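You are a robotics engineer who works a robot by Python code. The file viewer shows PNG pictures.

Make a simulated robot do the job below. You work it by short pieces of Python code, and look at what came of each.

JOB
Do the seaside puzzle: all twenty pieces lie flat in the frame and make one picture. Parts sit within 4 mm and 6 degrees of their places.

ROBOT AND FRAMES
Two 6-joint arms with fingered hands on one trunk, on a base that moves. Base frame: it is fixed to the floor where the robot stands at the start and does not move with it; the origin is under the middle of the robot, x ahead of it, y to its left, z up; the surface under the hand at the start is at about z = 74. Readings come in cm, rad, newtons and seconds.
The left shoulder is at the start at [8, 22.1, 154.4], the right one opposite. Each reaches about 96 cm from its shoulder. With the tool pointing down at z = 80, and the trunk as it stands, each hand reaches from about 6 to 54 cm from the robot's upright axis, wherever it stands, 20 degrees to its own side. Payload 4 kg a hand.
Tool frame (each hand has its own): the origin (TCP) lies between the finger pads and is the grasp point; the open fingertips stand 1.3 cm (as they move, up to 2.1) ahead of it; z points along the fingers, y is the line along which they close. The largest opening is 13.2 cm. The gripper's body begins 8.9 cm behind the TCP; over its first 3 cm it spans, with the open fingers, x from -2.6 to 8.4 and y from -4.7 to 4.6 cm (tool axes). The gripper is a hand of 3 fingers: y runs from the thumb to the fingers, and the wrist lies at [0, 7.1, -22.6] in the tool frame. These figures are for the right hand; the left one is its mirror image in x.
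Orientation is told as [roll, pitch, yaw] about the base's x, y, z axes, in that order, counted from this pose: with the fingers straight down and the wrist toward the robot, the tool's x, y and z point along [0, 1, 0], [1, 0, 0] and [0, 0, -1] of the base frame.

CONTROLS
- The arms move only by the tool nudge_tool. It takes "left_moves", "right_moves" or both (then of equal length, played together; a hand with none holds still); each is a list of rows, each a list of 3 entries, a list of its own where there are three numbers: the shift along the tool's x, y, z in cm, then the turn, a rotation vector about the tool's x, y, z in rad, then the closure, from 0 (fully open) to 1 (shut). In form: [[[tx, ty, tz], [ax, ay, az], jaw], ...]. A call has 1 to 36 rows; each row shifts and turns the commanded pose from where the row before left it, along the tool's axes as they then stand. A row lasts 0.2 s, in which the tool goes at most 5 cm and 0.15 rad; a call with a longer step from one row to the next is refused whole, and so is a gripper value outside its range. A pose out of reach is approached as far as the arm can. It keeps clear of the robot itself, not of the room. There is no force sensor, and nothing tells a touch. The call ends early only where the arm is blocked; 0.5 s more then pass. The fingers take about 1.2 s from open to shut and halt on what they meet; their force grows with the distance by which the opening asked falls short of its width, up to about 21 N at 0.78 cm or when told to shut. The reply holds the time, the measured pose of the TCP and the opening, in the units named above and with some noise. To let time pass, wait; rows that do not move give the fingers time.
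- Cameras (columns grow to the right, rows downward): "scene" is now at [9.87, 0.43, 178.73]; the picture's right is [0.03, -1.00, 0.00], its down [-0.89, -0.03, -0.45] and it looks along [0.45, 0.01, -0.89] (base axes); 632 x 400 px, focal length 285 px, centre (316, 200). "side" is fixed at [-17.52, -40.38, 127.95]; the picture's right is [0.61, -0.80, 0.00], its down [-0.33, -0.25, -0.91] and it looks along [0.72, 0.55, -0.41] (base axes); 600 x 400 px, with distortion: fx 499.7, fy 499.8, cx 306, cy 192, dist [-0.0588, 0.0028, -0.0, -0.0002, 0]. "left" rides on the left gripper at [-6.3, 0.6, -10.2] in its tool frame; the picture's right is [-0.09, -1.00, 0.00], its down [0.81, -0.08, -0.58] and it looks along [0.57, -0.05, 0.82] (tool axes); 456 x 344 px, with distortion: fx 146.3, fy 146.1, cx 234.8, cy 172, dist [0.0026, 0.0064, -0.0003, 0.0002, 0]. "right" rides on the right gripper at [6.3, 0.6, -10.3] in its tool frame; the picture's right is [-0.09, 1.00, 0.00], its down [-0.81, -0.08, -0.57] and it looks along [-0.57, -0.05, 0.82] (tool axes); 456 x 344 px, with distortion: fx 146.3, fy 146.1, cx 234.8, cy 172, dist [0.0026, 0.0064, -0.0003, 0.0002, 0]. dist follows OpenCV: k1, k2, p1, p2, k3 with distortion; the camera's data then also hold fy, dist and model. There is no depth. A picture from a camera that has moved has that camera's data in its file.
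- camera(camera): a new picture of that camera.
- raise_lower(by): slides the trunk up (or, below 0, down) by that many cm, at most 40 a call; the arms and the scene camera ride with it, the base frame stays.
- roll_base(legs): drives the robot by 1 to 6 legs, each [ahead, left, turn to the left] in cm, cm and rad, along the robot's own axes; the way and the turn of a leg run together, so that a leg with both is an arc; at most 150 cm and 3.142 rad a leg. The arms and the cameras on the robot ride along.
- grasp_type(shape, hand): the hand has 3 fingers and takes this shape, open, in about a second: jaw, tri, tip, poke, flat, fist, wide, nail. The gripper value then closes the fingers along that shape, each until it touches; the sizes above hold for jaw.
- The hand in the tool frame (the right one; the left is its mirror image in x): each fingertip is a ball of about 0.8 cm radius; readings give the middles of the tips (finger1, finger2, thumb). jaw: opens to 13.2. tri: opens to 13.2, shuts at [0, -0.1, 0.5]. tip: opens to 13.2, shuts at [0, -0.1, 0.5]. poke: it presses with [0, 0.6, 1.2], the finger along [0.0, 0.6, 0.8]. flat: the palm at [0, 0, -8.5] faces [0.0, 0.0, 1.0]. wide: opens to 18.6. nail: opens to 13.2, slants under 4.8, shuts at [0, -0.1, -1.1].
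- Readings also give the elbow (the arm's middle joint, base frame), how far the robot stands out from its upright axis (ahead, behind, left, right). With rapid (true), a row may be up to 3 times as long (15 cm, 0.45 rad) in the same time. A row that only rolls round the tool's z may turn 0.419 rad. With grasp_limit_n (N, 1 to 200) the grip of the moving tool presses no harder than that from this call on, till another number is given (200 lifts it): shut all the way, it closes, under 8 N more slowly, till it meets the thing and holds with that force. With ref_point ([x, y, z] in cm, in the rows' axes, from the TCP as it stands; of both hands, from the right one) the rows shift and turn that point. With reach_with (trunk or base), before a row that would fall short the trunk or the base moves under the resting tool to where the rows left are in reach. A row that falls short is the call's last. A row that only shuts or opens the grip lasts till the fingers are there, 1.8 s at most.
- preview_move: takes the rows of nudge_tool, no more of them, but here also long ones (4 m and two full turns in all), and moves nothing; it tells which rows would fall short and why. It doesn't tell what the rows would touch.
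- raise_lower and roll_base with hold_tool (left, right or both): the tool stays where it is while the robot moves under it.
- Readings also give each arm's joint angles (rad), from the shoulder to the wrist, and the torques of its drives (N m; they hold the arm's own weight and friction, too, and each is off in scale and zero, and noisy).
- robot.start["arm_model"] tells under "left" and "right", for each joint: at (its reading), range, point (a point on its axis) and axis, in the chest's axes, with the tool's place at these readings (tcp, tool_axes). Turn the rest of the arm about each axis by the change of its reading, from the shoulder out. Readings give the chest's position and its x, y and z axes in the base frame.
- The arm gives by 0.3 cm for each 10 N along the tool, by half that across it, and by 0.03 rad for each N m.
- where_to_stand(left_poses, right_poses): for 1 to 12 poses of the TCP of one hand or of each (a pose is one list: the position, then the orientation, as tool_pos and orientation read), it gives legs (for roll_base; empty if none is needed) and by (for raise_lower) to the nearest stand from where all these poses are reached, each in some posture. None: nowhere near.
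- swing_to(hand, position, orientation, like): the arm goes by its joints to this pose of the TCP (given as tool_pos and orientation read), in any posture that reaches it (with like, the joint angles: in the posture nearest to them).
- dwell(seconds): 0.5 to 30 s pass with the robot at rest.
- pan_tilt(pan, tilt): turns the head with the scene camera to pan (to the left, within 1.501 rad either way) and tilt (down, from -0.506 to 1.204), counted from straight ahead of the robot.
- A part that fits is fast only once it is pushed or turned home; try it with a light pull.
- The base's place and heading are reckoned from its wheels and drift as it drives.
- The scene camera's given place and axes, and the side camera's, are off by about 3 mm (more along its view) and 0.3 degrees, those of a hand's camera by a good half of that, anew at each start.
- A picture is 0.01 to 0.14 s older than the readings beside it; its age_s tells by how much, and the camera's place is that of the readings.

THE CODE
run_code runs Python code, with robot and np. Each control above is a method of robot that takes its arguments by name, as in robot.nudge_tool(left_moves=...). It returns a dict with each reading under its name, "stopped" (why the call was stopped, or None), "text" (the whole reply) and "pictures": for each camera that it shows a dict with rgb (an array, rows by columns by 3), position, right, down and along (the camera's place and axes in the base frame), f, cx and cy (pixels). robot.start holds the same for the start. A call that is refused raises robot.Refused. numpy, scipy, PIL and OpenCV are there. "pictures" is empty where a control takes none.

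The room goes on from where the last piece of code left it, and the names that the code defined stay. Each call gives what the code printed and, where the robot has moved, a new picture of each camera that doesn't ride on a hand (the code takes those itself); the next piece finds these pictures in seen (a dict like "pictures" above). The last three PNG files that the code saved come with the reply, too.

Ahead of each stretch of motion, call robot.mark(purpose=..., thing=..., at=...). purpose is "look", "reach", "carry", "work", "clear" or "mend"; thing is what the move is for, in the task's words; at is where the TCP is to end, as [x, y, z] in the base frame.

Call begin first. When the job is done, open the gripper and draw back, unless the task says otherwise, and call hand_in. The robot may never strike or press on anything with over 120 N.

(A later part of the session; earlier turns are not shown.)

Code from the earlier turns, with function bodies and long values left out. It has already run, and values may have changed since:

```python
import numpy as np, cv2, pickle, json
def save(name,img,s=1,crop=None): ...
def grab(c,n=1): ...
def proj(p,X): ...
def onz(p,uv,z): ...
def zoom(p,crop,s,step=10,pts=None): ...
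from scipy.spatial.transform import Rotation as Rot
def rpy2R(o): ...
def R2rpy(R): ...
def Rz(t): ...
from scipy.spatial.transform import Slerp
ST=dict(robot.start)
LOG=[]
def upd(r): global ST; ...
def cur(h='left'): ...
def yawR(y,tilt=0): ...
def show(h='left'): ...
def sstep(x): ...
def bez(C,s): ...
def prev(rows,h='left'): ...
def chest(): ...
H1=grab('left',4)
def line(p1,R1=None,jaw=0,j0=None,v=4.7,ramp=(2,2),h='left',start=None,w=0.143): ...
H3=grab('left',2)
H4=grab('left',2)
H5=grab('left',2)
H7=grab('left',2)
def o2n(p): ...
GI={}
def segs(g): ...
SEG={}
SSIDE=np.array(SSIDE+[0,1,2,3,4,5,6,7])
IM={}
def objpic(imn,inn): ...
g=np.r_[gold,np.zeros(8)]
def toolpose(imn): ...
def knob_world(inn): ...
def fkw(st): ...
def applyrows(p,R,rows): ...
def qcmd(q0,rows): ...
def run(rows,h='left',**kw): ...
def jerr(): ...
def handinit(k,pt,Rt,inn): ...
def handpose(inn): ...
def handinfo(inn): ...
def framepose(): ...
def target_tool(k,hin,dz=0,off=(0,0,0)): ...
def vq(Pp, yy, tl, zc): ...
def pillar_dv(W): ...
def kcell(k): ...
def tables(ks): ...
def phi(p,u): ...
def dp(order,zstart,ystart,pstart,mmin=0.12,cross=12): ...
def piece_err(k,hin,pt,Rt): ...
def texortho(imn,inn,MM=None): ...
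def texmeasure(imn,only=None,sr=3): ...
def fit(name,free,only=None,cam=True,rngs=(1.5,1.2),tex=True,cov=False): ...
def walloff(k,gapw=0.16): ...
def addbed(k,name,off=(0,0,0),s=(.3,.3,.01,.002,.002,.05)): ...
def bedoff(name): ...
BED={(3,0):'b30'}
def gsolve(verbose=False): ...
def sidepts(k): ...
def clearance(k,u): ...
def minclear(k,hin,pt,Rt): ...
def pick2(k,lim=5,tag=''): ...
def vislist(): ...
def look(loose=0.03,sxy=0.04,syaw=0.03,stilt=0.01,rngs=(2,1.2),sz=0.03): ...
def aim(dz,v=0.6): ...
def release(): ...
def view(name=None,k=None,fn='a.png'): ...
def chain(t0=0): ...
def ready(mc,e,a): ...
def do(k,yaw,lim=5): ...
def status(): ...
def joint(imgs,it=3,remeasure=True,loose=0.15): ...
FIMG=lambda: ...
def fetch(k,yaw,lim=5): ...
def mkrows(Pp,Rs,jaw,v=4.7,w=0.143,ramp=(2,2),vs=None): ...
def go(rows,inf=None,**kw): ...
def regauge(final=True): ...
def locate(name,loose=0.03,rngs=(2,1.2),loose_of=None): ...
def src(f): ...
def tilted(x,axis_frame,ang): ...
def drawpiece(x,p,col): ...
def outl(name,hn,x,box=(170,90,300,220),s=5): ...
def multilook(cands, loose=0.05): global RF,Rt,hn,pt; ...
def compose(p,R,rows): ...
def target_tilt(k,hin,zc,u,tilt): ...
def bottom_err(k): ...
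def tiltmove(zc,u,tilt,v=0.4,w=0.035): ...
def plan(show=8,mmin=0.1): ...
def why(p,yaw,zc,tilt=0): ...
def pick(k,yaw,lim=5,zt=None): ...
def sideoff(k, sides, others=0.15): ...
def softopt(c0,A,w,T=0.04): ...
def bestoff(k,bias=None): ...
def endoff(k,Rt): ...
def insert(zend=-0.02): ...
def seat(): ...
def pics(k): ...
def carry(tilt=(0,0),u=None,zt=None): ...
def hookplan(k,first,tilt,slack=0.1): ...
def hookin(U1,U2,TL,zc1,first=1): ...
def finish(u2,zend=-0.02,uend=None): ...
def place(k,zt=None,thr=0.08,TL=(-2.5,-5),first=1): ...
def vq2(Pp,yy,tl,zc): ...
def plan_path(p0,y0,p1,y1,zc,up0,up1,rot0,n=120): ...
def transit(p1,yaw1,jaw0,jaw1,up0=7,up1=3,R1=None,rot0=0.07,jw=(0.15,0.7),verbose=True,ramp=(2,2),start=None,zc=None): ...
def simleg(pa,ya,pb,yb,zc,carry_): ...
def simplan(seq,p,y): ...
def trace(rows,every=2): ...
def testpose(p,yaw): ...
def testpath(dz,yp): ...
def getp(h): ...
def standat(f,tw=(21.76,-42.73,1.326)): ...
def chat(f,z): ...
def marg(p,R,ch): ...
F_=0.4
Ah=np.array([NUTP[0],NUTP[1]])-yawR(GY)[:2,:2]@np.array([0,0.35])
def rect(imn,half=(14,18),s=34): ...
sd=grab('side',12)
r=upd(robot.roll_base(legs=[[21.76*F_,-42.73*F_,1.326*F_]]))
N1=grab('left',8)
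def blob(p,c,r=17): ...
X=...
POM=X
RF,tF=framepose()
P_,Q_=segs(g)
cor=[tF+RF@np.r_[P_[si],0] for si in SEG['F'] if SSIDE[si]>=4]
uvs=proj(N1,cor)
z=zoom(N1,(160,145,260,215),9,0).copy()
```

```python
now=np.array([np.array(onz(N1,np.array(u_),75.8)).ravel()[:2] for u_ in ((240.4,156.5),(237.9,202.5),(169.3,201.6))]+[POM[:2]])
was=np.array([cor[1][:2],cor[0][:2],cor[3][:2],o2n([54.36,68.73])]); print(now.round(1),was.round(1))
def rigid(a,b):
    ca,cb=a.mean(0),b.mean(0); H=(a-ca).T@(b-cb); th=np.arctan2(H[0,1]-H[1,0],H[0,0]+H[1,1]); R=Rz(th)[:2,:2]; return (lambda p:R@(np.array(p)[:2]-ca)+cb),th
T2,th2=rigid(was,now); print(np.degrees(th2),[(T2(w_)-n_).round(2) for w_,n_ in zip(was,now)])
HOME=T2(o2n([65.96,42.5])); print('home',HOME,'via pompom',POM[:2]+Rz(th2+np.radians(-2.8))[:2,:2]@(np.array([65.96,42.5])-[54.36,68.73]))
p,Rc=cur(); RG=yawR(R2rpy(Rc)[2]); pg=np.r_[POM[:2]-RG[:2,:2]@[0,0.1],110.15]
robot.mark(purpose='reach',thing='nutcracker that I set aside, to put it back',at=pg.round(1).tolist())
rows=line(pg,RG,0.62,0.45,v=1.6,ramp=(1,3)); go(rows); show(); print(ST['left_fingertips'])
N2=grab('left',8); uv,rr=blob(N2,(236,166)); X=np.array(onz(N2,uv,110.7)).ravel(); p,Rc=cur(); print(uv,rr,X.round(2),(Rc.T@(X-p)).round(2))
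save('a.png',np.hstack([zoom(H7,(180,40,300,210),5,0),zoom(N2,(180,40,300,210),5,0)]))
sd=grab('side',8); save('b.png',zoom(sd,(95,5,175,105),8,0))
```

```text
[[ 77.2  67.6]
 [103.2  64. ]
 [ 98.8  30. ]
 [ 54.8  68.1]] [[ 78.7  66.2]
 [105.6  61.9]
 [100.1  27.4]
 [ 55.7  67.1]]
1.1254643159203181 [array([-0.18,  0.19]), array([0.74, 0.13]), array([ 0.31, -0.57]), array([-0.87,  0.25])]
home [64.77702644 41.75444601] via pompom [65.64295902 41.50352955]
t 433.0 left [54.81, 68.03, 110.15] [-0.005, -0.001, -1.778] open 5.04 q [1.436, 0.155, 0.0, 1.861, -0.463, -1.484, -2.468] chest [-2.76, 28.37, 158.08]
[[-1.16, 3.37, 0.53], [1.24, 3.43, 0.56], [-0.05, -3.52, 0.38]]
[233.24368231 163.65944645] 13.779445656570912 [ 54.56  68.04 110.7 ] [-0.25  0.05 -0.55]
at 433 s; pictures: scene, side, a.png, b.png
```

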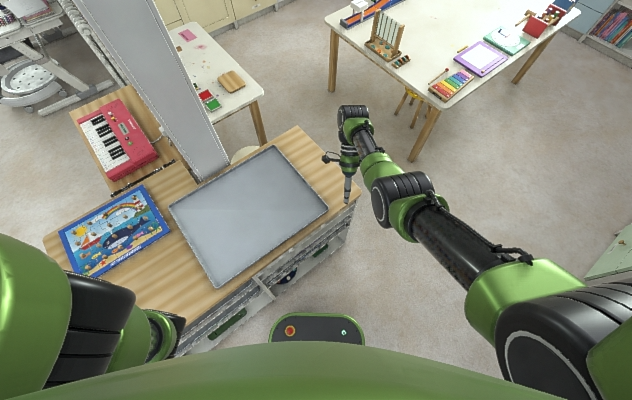

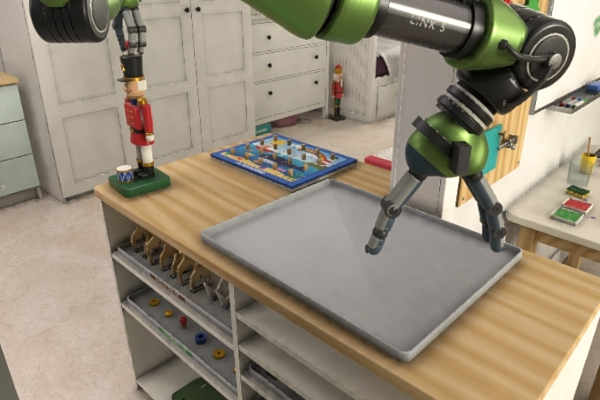

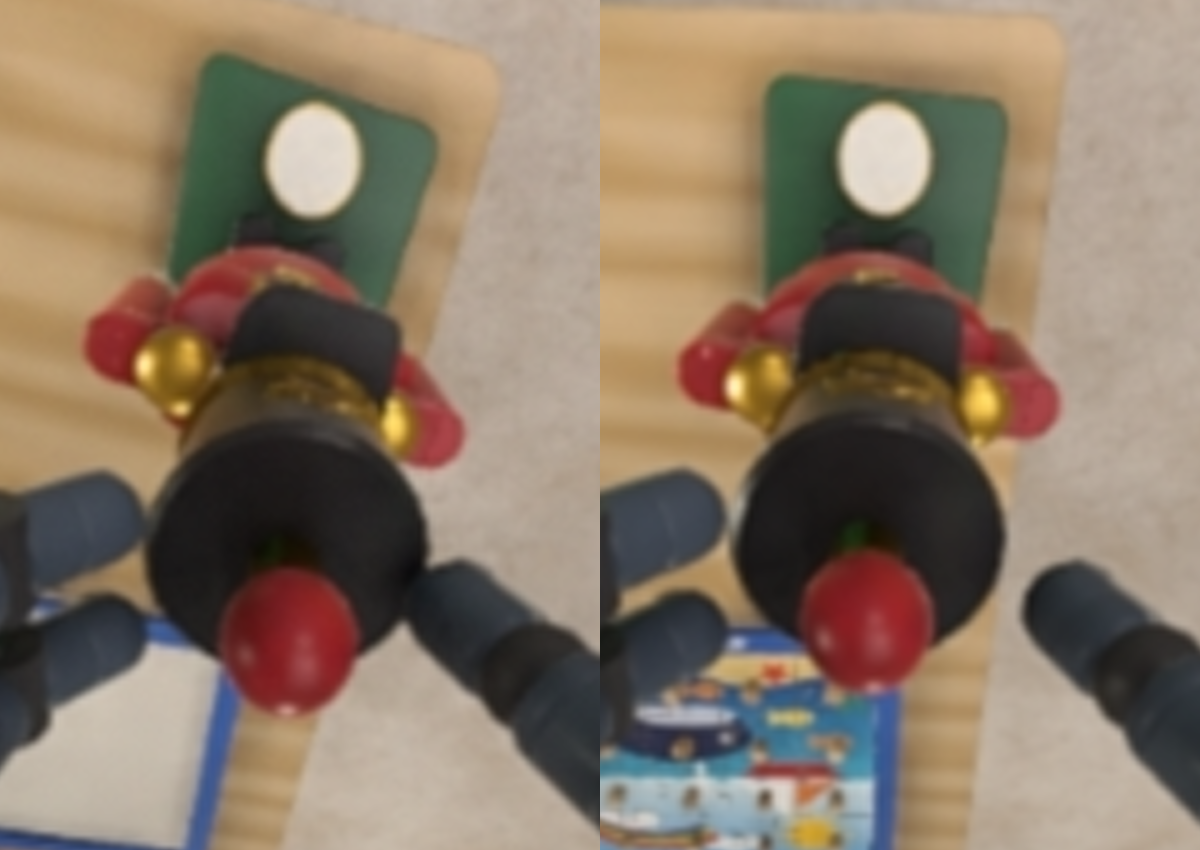

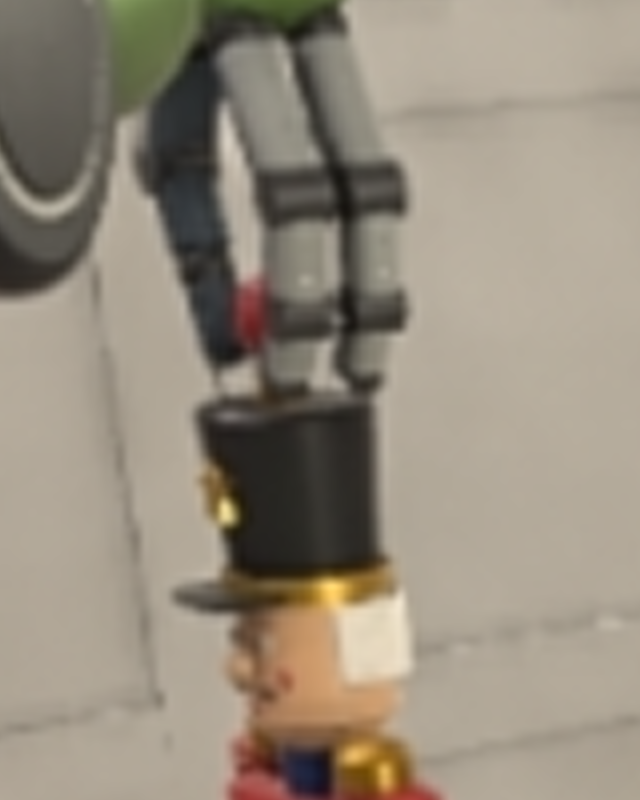

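```python
for z_ in (108.0,108.4): X=np.array(onz(N2,np.array([233.5,148.5]),z_)).ravel(); print('hat axis in tool',(Rc.T@(X-p)).round(2))
t0=ST['left_joint torques']
run([[[0,0,0],[0,0,0],0.8],[[0,0,0],[0,0,0],1.0]],grasp_limit_n=200); show(); print(ST['left_fingertips'],t0,ST['left_joint torques'])
N3=grab('left',8); save('a.png',np.hstack([zoom(H4,(180,40,300,210),5,0),zoom(N3,(180,40,300,210),5,0)]))
sd=grab('side',8); save('b.png',zoom(sd,(85,5,185,205),4,0))
```

```text
hat axis in tool [-0.25  0.04  2.15]
hat axis in tool [-0.44  0.06  1.75]
t 435.4 left [54.89, 68.18, 109.96] [-0.007, -0.002, -1.776] open 0.6 q [1.436, 0.154, 0.0, 1.859, -0.463, -1.48, -2.466] chest [-2.71, 28.58, 158.05]
[[-1.22, 1.01, 0.41], [1.13, 0.78, 0.38], [-0.04, -1.06, 0.27]] [-0.52, 10.58, -0.13, 7.18, -0.39, 0.45, 0.05] [-1.03, 12.33, -0.33, 9.2, -0.5, 0.38, 0.05]
at 435 s; pictures: scene, side, a.png, b.png
```

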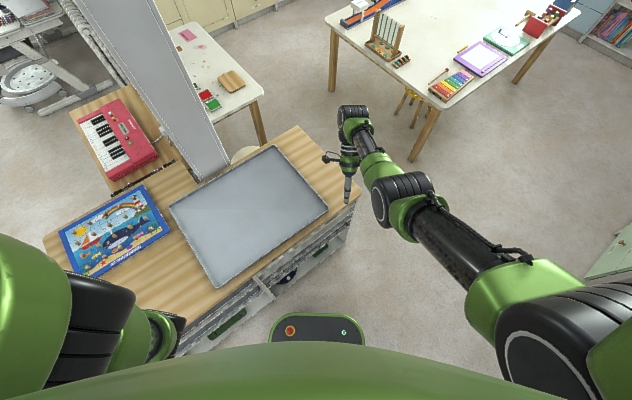

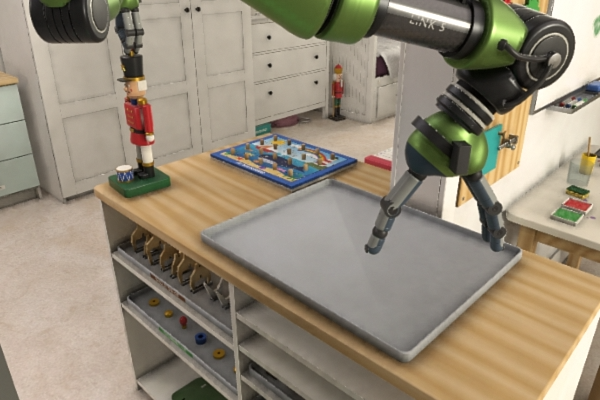

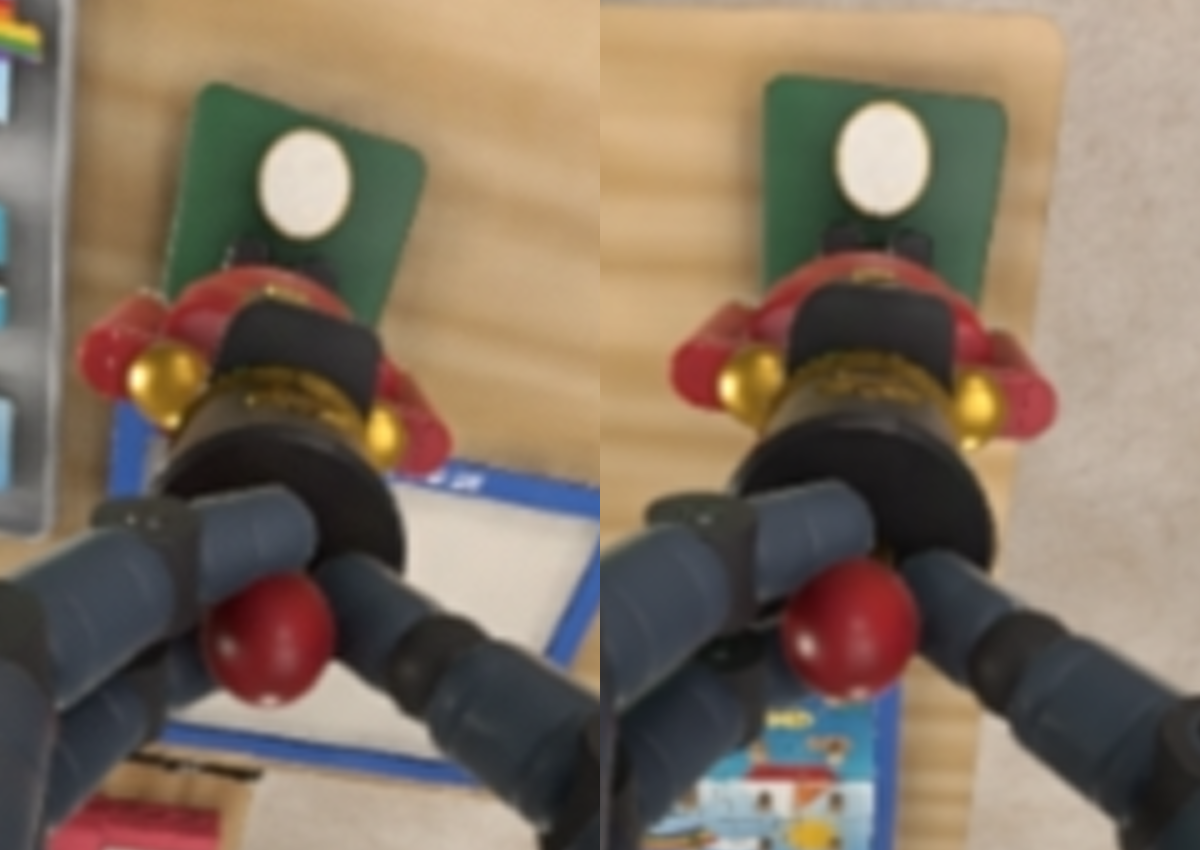

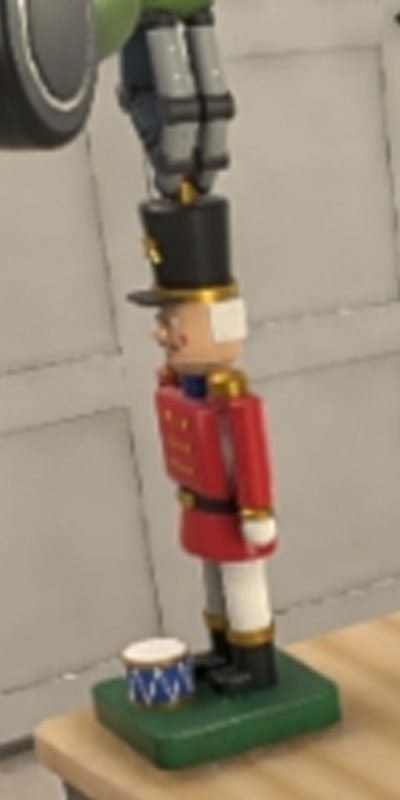

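```python
HOME=np.array([65.4,41.6])
robot.mark(purpose='carry',thing='nutcracker back to its own place',at=[65.5,41.6,110.0])
run([[[0,0,-d],[0,0,0],1.0] for d in (0.15,0.25,0.3,0.35,0.4,0.45,0.45,0.3,0.15)]); show(); print(ST['left_fingertips'],ST['left_joint torques'])
N4=grab('left',6); save('a.png',np.hstack([zoom(H5,(180,40,300,210),5,0),zoom(N4,(180,40,300,210),5,0)]))
sd=grab('side',6); save('b.png',zoom(sd,(85,5,185,205),4,0))
```

```text
t 438.3 left [54.72, 68.0, 112.88] [-0.006, -0.002, -1.778] open 0.57 q [1.438, 0.176, 0.0, 1.923, -0.459, -1.557, -2.506] chest [-2.59, 28.58, 158.0]
[[-1.26, 1.03, 0.54], [1.21, 0.68, 0.36], [0.05, -0.87, 0.27]] [0.0, 18.26, -0.19, 13.08, -1.13, 1.29, -0.01]
at 438 s; pictures: scene, side, a.png, b.png
```

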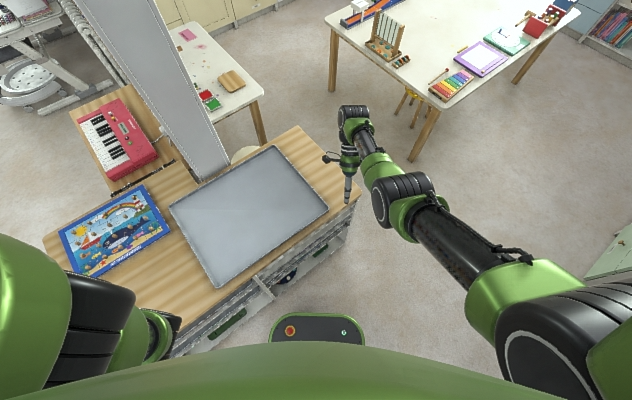

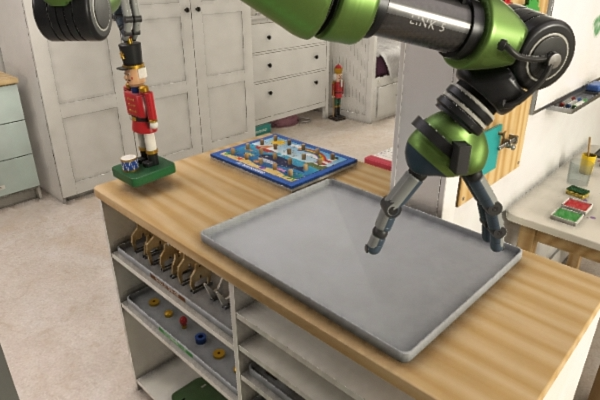

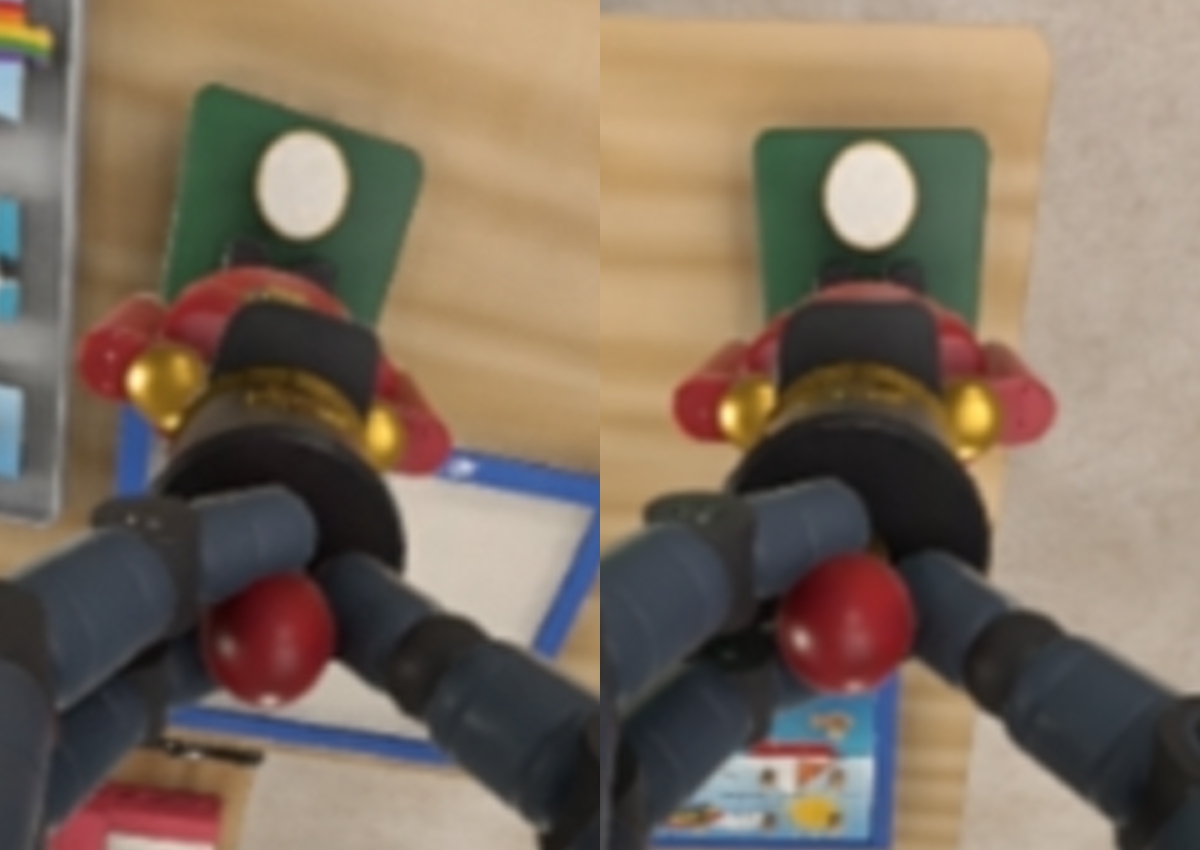

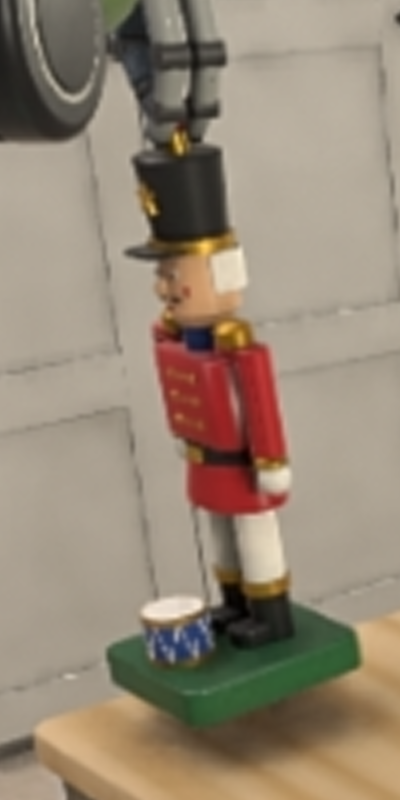

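```python
def baseinfo(p,c,zb,r=38):
    im=cv2.resize(p.get('f32',p['rgb'].astype(np.float32)),None,fx=4,fy=4,interpolation=cv2.INTER_CUBIC); x0,y0=(np.array(c)-r).astype(int)*4; w=im[max(y0,0):y0+8*r,x0:x0+8*r]; y0=max(y0,0)
    m=((w[...,1]>1.15*w[...,0])&(w[...,1]>35)).astype(np.uint8); n,lab,stt,ce=cv2.connectedComponentsWithStats(m); i=1+stt[1:,4].argmax()
    ys,xs=np.nonzero(lab==i); hull=cv2.convexHull(np.c_[xs,ys].astype(np.int32))[:,0]; uv=(hull+[x0,y0]+0.5)/4-0.5
    X=np.array([np.array(onz(p,u_,zb)).ravel()[:2] for u_ in uv]); (cx,cy),(a_,b_),ang=cv2.minAreaRect(X.astype(np.float32)); ang=(ang+45)%90-45
    d=((w.min(2)>170)&(w[...,2]>0.88*w[...,0])).astype(np.uint8); msk=np.zeros_like(d); cv2.fillConvexPoly(msk,hull,1); ys,xs=np.nonzero(d&msk); du=(np.array([xs.mean(),ys.mean()])+[x0,y0]+0.5)/4-0.5
    return ang,np.array(onz(p,du,zb+2.9)).ravel()[:2],np.round([a_,b_],1),du
for nm_,p_,c_,zb,ax in (('H1 orig',H1,(240,72),76.2,[65.96,42.5]),('H7 aside',H7,(242,74),76.2,[54.36,68.73]),('N2 aside',N2,(236,74),76.2,[54.6,68.04]),('N4 hang',N4,(234,80),79.1,ST['left_tool_pos'][:2])):
    ang,dr,sz,du=baseinfo(p_,c_,zb); print(nm_,'yaw %.1f'%ang,'drum',dr.round(2),'rel axis',(dr-ax).round(2),sz,du.round(1))
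N5=grab('left',4); print(baseinfo(N5,(234,80),79.1))
```

```text
H1 orig yaw -11.3 drum [60.15 43.67] rel axis [-5.81  1.17] [11.5  8.9] [240.9  69.5]
H7 aside yaw -10.4 drum [48.81 69.86] rel axis [-5.55  1.13] [11.5  9.4] [242.6  72.1]
N2 aside yaw -11.4 drum [48.9  69.21] rel axis [-5.7   1.17] [11.5  8.6] [236.6  71.7]
N4 hang yaw -7.5 drum [50.25 68.32] rel axis [-4.47  0.32] [11.4  7.9] [233.7  78.9]
(-7.5457611083984375, array([50.24953947, 68.32299344]), array([11.4,  7.9]), array([233.68900709,  78.95514184]))
at 438 s; pictures: none, as the robot has not moved
```

```python
p,Rc=cur(); SW=np.array([1.55,-0.68]); yw1=R2rpy(Rc)[2]+np.radians(-4.8); R1=yawR(yw1)
tgt=np.r_[HOME-SW-R1[:2,:2]@[-0.1,0.2],110.95]; s_=np.linspace(0,1,80)
Pp=p+(tgt-p)*s_[:,None]; Pp[:,2]=p[2]+(tgt[2]-p[2])*sstep((s_-0.72)/0.28)
Rs=Slerp([0,1],Rot.from_matrix([Rc,R1]))(s_).as_matrix(); rows=mkrows(Pp,Rs,1.0,v=2.2,ramp=(5,7)); print(len(rows),tgt.round(2),min(marg(Pp[i],Rs[i],chest())[0] for i in range(0,80,4)))
go(rows); show(); print(ST['left_fingertips'],ST['left_joint torques'])
N6=grab('left',6); ang,dr,sz,du=baseinfo(N6,(234,80),77.2); print('yaw %.1f'%ang,'drum',dr.round(2),'rel',(dr-ST['left_tool_pos'][:2]).round(2),'wanted',T2(o2n([60.15,43.67])).round(2))
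save('a.png',np.hstack([zoom(H1,(150,20,320,200),3.5,0) if False else cv2.resize(H1['rgb'][20:200,150:320],None,fx=3.5,fy=3.5,interpolation=cv2.INTER_CUBIC),cv2.resize(N6['rgb'][20:200,150:320],None,fx=3.5,fy=3.5,interpolation=cv2.INTER_CUBIC)]))
sd=grab('side',6); save('b.png',np.hstack([zoom(robot.start['pictures']['side'],(190,25,300,225),4,0),zoom(sd,(190,25,300,225),4,0)]))
```

```text
19 [ 64.    42.44 110.95] 0.24497860604917832
t 442.4 left [64.03, 42.38, 111.03] [0.007, -0.002, -1.862] open 0.54 q [0.799, 0.185, 0.0, 1.855, -0.682, -1.765, -2.056] chest [-2.57, 28.31, 158.06]
[[-1.22, 1.08, 0.51], [1.25, 0.61, 0.45], [0.05, -0.87, 0.27]] [-0.68, 18.34, -0.16, 12.41, -1.7, 0.66, 0.07]
yaw -9.8 drum [60.18 42.65] rel [-3.85  0.27] wanted [59.   43.09]
at 442 s; pictures: scene, side, a.png, b.png
```

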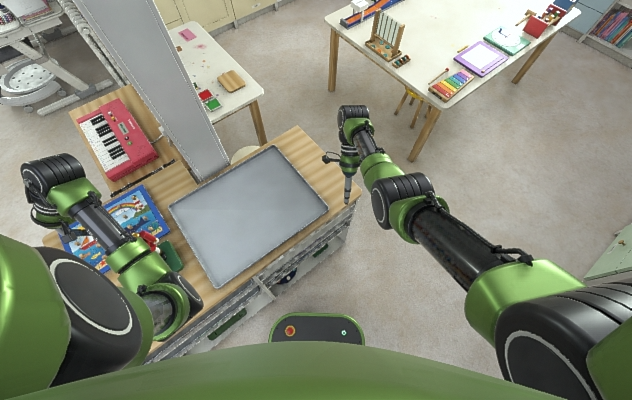

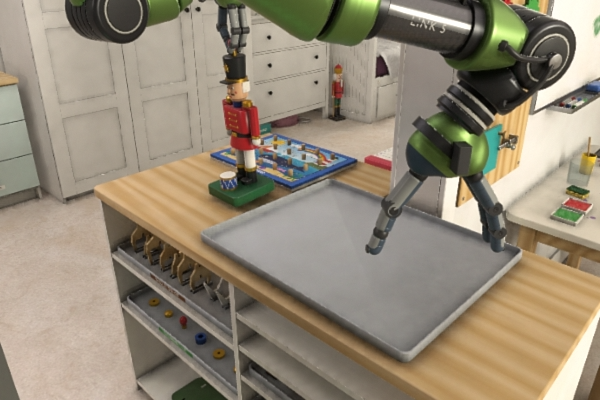

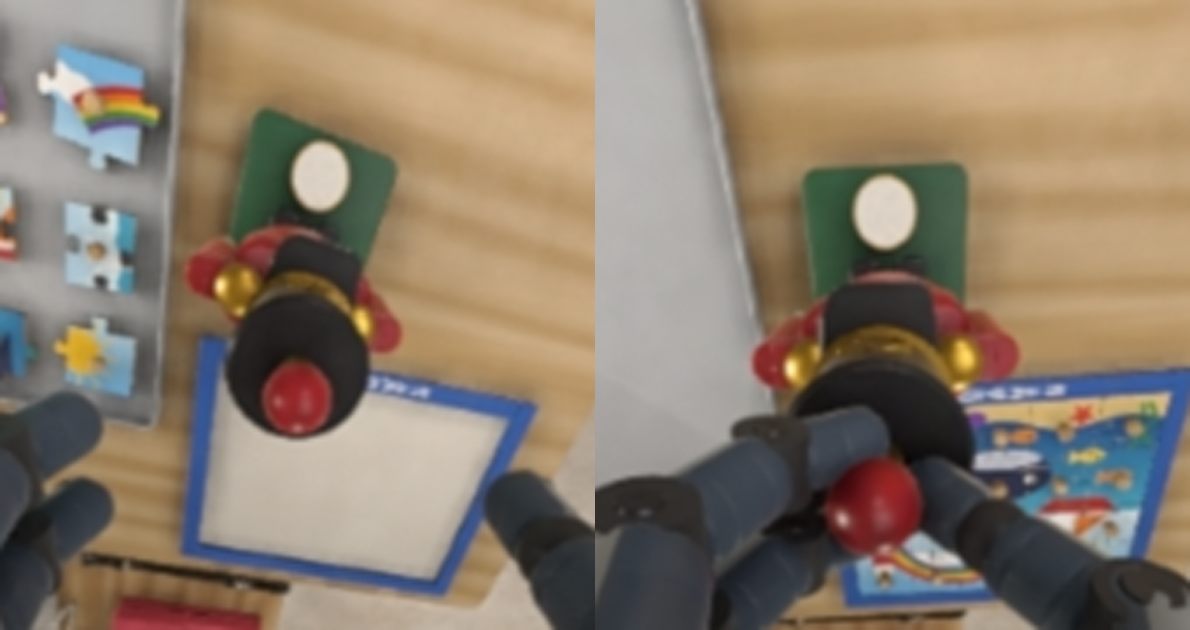

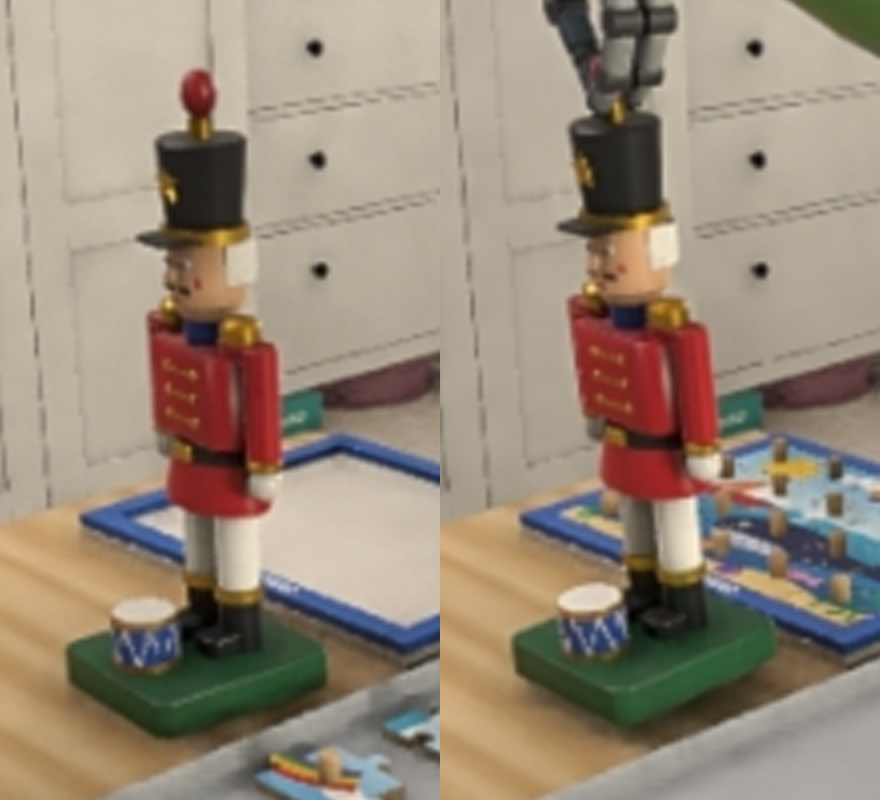

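```python
p,Rc=cur(); W=[np.array([-0.3,0.15,-0.55])*f for f in (0.3,0.4,0.3)]+[np.array([2.1,-0.8,-0.52])*f for f in (0.12,0.22,0.26,0.24,0.16)]
run([[(Rc.T@w_).round(4).tolist(),[0,0,0],1.0] for w_ in W]); show(); print(ST['left_fingertips'],ST['left_joint torques'])
N7=grab('left',6); ang,dr,sz,du=baseinfo(N7,(234,74),76.2); print('yaw %.1f'%ang,'drum',dr.round(2),'rel',(dr-ST['left_tool_pos'][:2]).round(2))
sd=grab('side',6); save('b.png',np.hstack([zoom(robot.start['pictures']['side'],(190,25,300,225),4,0),zoom(sd,(190,25,300,225),4,0)]))
```

```text
t 444.4 left [65.89, 41.73, 110.12] [0.005, -0.002, -1.865] open 0.54 q [0.785, 0.223, 0.0, 1.772, -0.681, -1.74, -2.021] chest [-2.6, 28.3, 158.07]
[[-1.17, 1.07, 0.52], [1.27, 0.52, 0.43], [-0.07, -0.92, 0.23]] [-0.16, 18.08, -0.2, 11.23, -1.24, 0.6, 0.11]
yaw -11.6 drum [60.09 42.64] rel [-5.8   0.91]
at 444 s; pictures: scene, side, b.png
```

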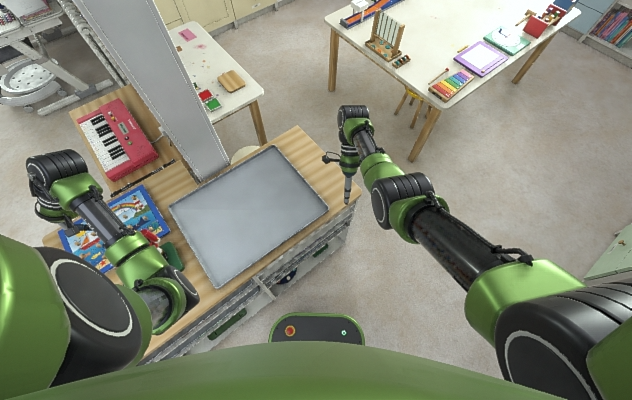

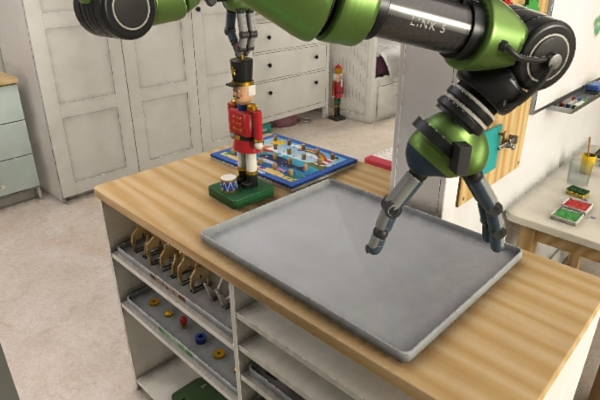

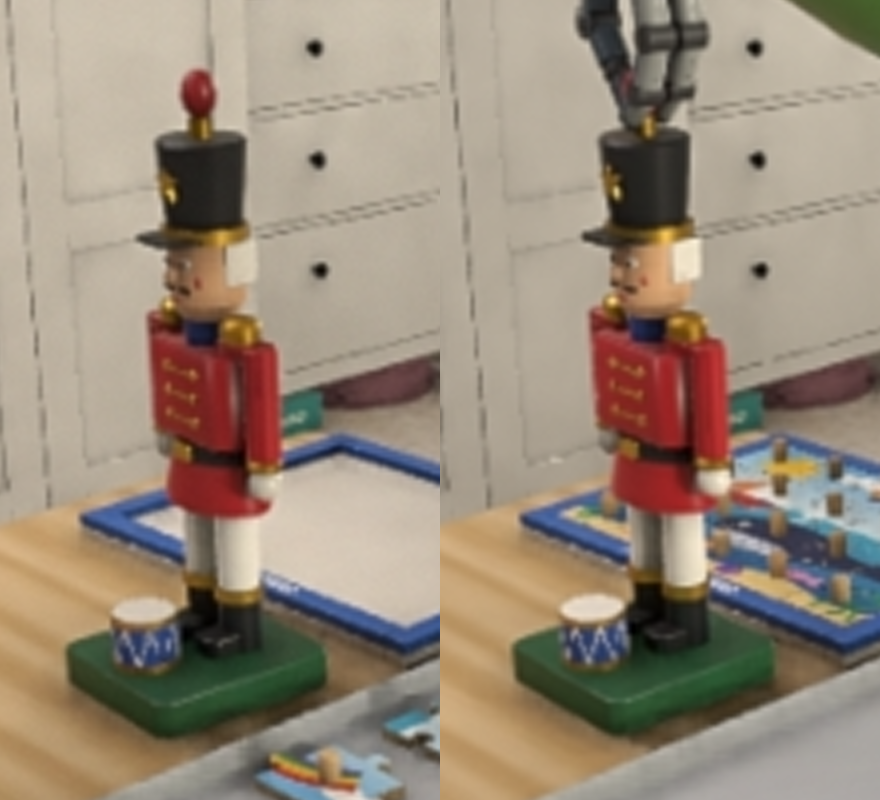

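```python
p,Rc=cur(); pe=np.array([50.,54.,118.5]); p_=p-[0,0,0.3]; s_=np.linspace(0,1,80); U=np.array([0,0,1.])
Pp=bez([p_,p_+8*U,p_+8.5*U,p_+8.5*U,pe,pe],s_); lat=np.linalg.norm(Pp[:,:2]-p_[:2],axis=1); print('z when 1 cm aside: %.1f'%Pp[np.argmax(lat>1),2],'margin %.2f'%min(marg(Pp[i],Rc,chest())[0] for i in range(0,80,4)))
back=mkrows(Pp,[Rc]*80,0.55*(1-sstep((s_-0.15)/0.6)),v=3.5,ramp=(2,2))
rows=[[[0,0,0.15],[0,0,0],1.0],[[0,0,0.15],[0,0,0],1.0],[[0,0,0],[0,0,0],0.85],[[0,0,0],[0,0,0],0.55]]
t=prev(rows+back); print(t[:80]); assert t.startswith('every') and Pp[np.argmax(lat>1),2]>114.5
robot.mark(purpose='clear',thing='nutcracker, back at its place',at=pe.tolist())
run(rows+back); show()
N8=grab('left',8); save('a.png',cv2.resize(N8['rgb'],None,fx=2.5,fy=2.5,interpolation=cv2.INTER_CUBIC))
sd=grab('side',10); save('b.png',np.hstack([zoom(robot.start['pictures']['side'],(190,25,370,225),3.5,0) if False else cv2.resize(robot.start['pictures']['side']['rgb'][25:225,190:370],None,fx=3.5,fy=3.5,interpolation=cv2.INTER_CUBIC),cv2.resize(sd['rgb'][25:225,190:370],None,fx=3.5,fy=3.5,interpolation=cv2.INTER_CUBIC)]))
```

```text
z when 1 cm aside: 117.2 margin 0.11
every row is in reach
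left fingertips at the last pose, as now bent (base frame)
t 449.5 left [49.96, 54.1, 118.37] [0.002, 0.004, -1.862] open 13.21 q [1.166, -0.017, 0.0, 2.34, -0.567, -1.819, -2.48] chest [-2.8, 28.34, 158.1]
at 449 s; pictures: scene, side, a.png, b.png
```

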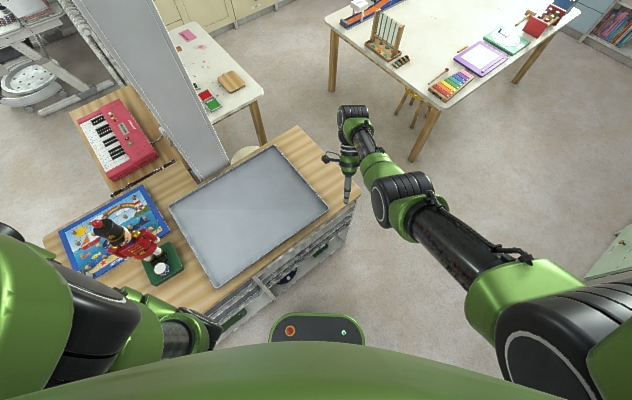

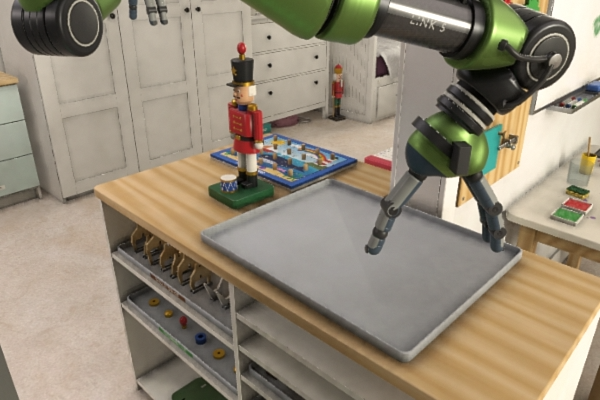

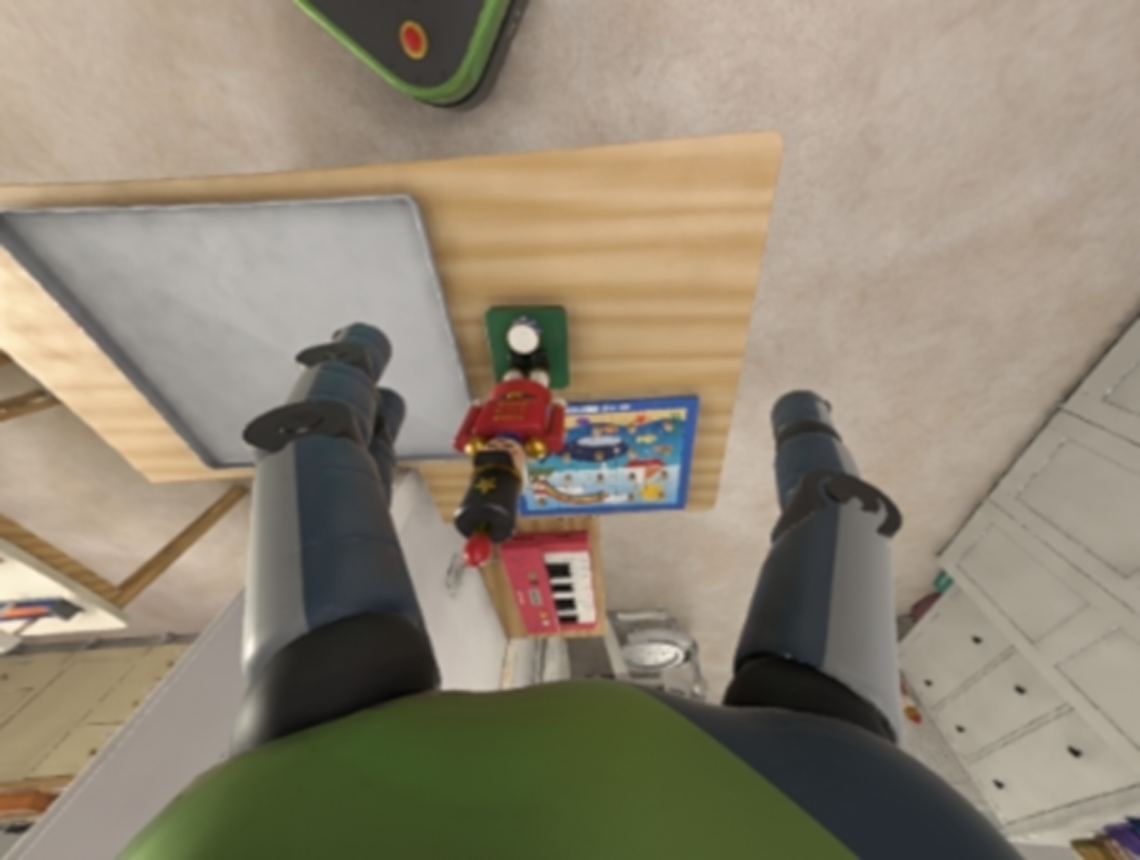

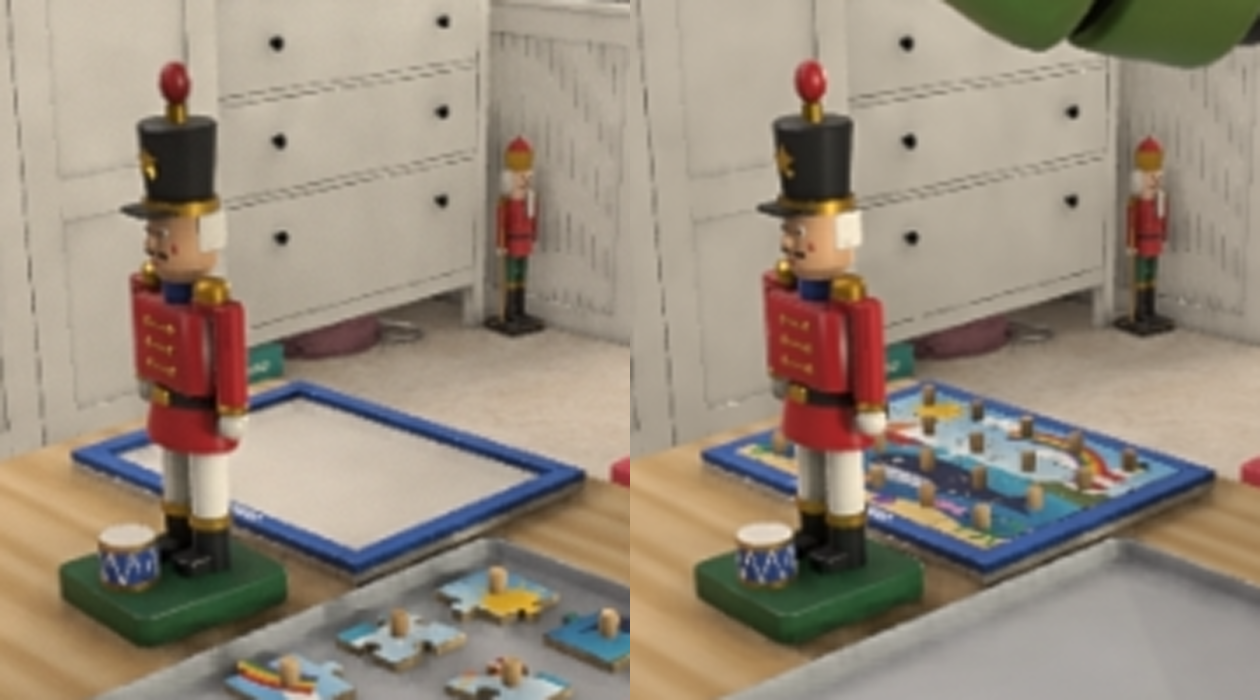

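```python
s0=robot.start['pictures']['side']['rgb']; save('a.png',np.hstack([s0,sd['rgb']]))
sc=grab('scene',10); save('b.png',np.hstack([zoom(sc,(50,175,190,295),5,0),cv2.resize(N8['rgb'][150:210,205:285],(800,600),interpolation=cv2.INTER_CUBIC)[::-1,::-1]]))
o=np.array([bedoff(b) for b in BED.values()]); print(len(BED),'largest offset %.2f cm, largest turn %.1f deg'%(np.hypot(o[:,0],o[:,1]).max(),np.abs(o[:,2]).max()))
```

```text
20 largest offset 0.13 cm, largest turn 1.0 deg
at 449 s; pictures: a.png, b.png
```

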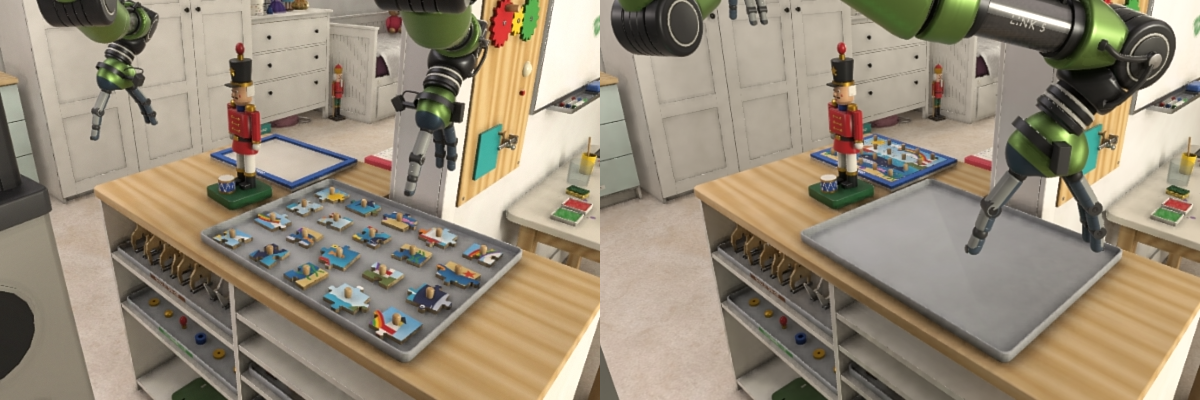

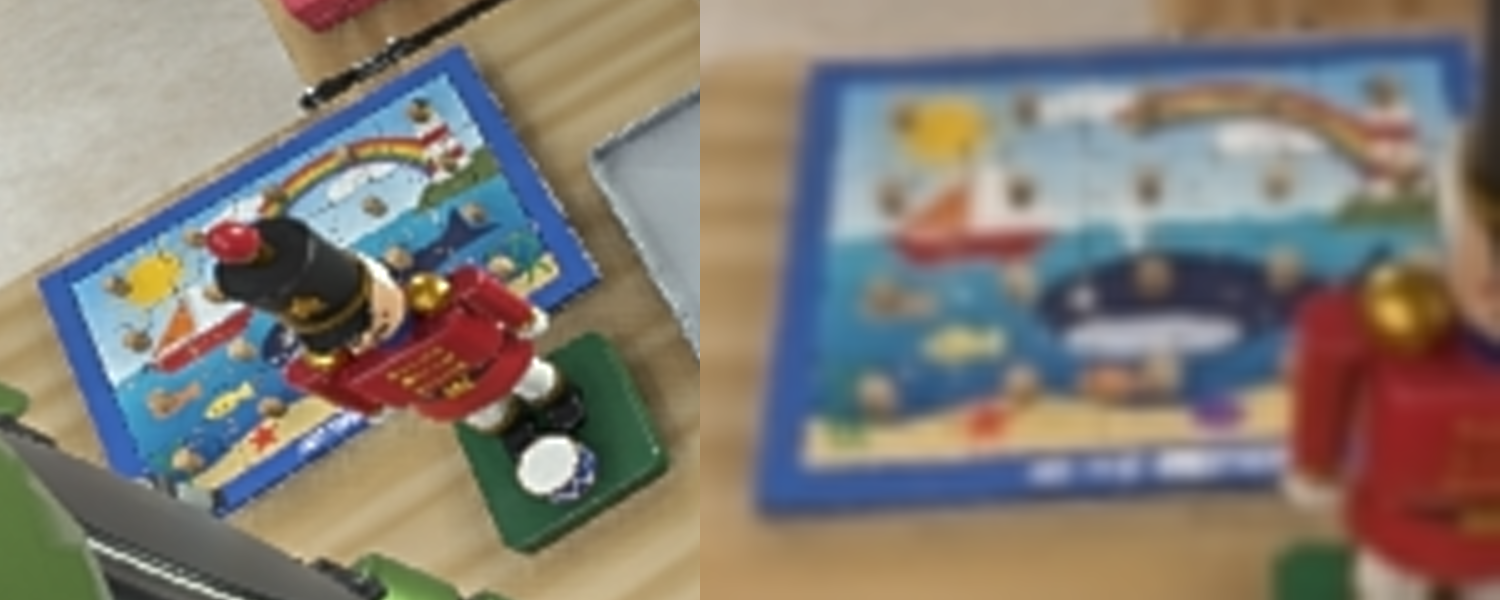

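Request:
hand_in()

```text
Handed in.
```

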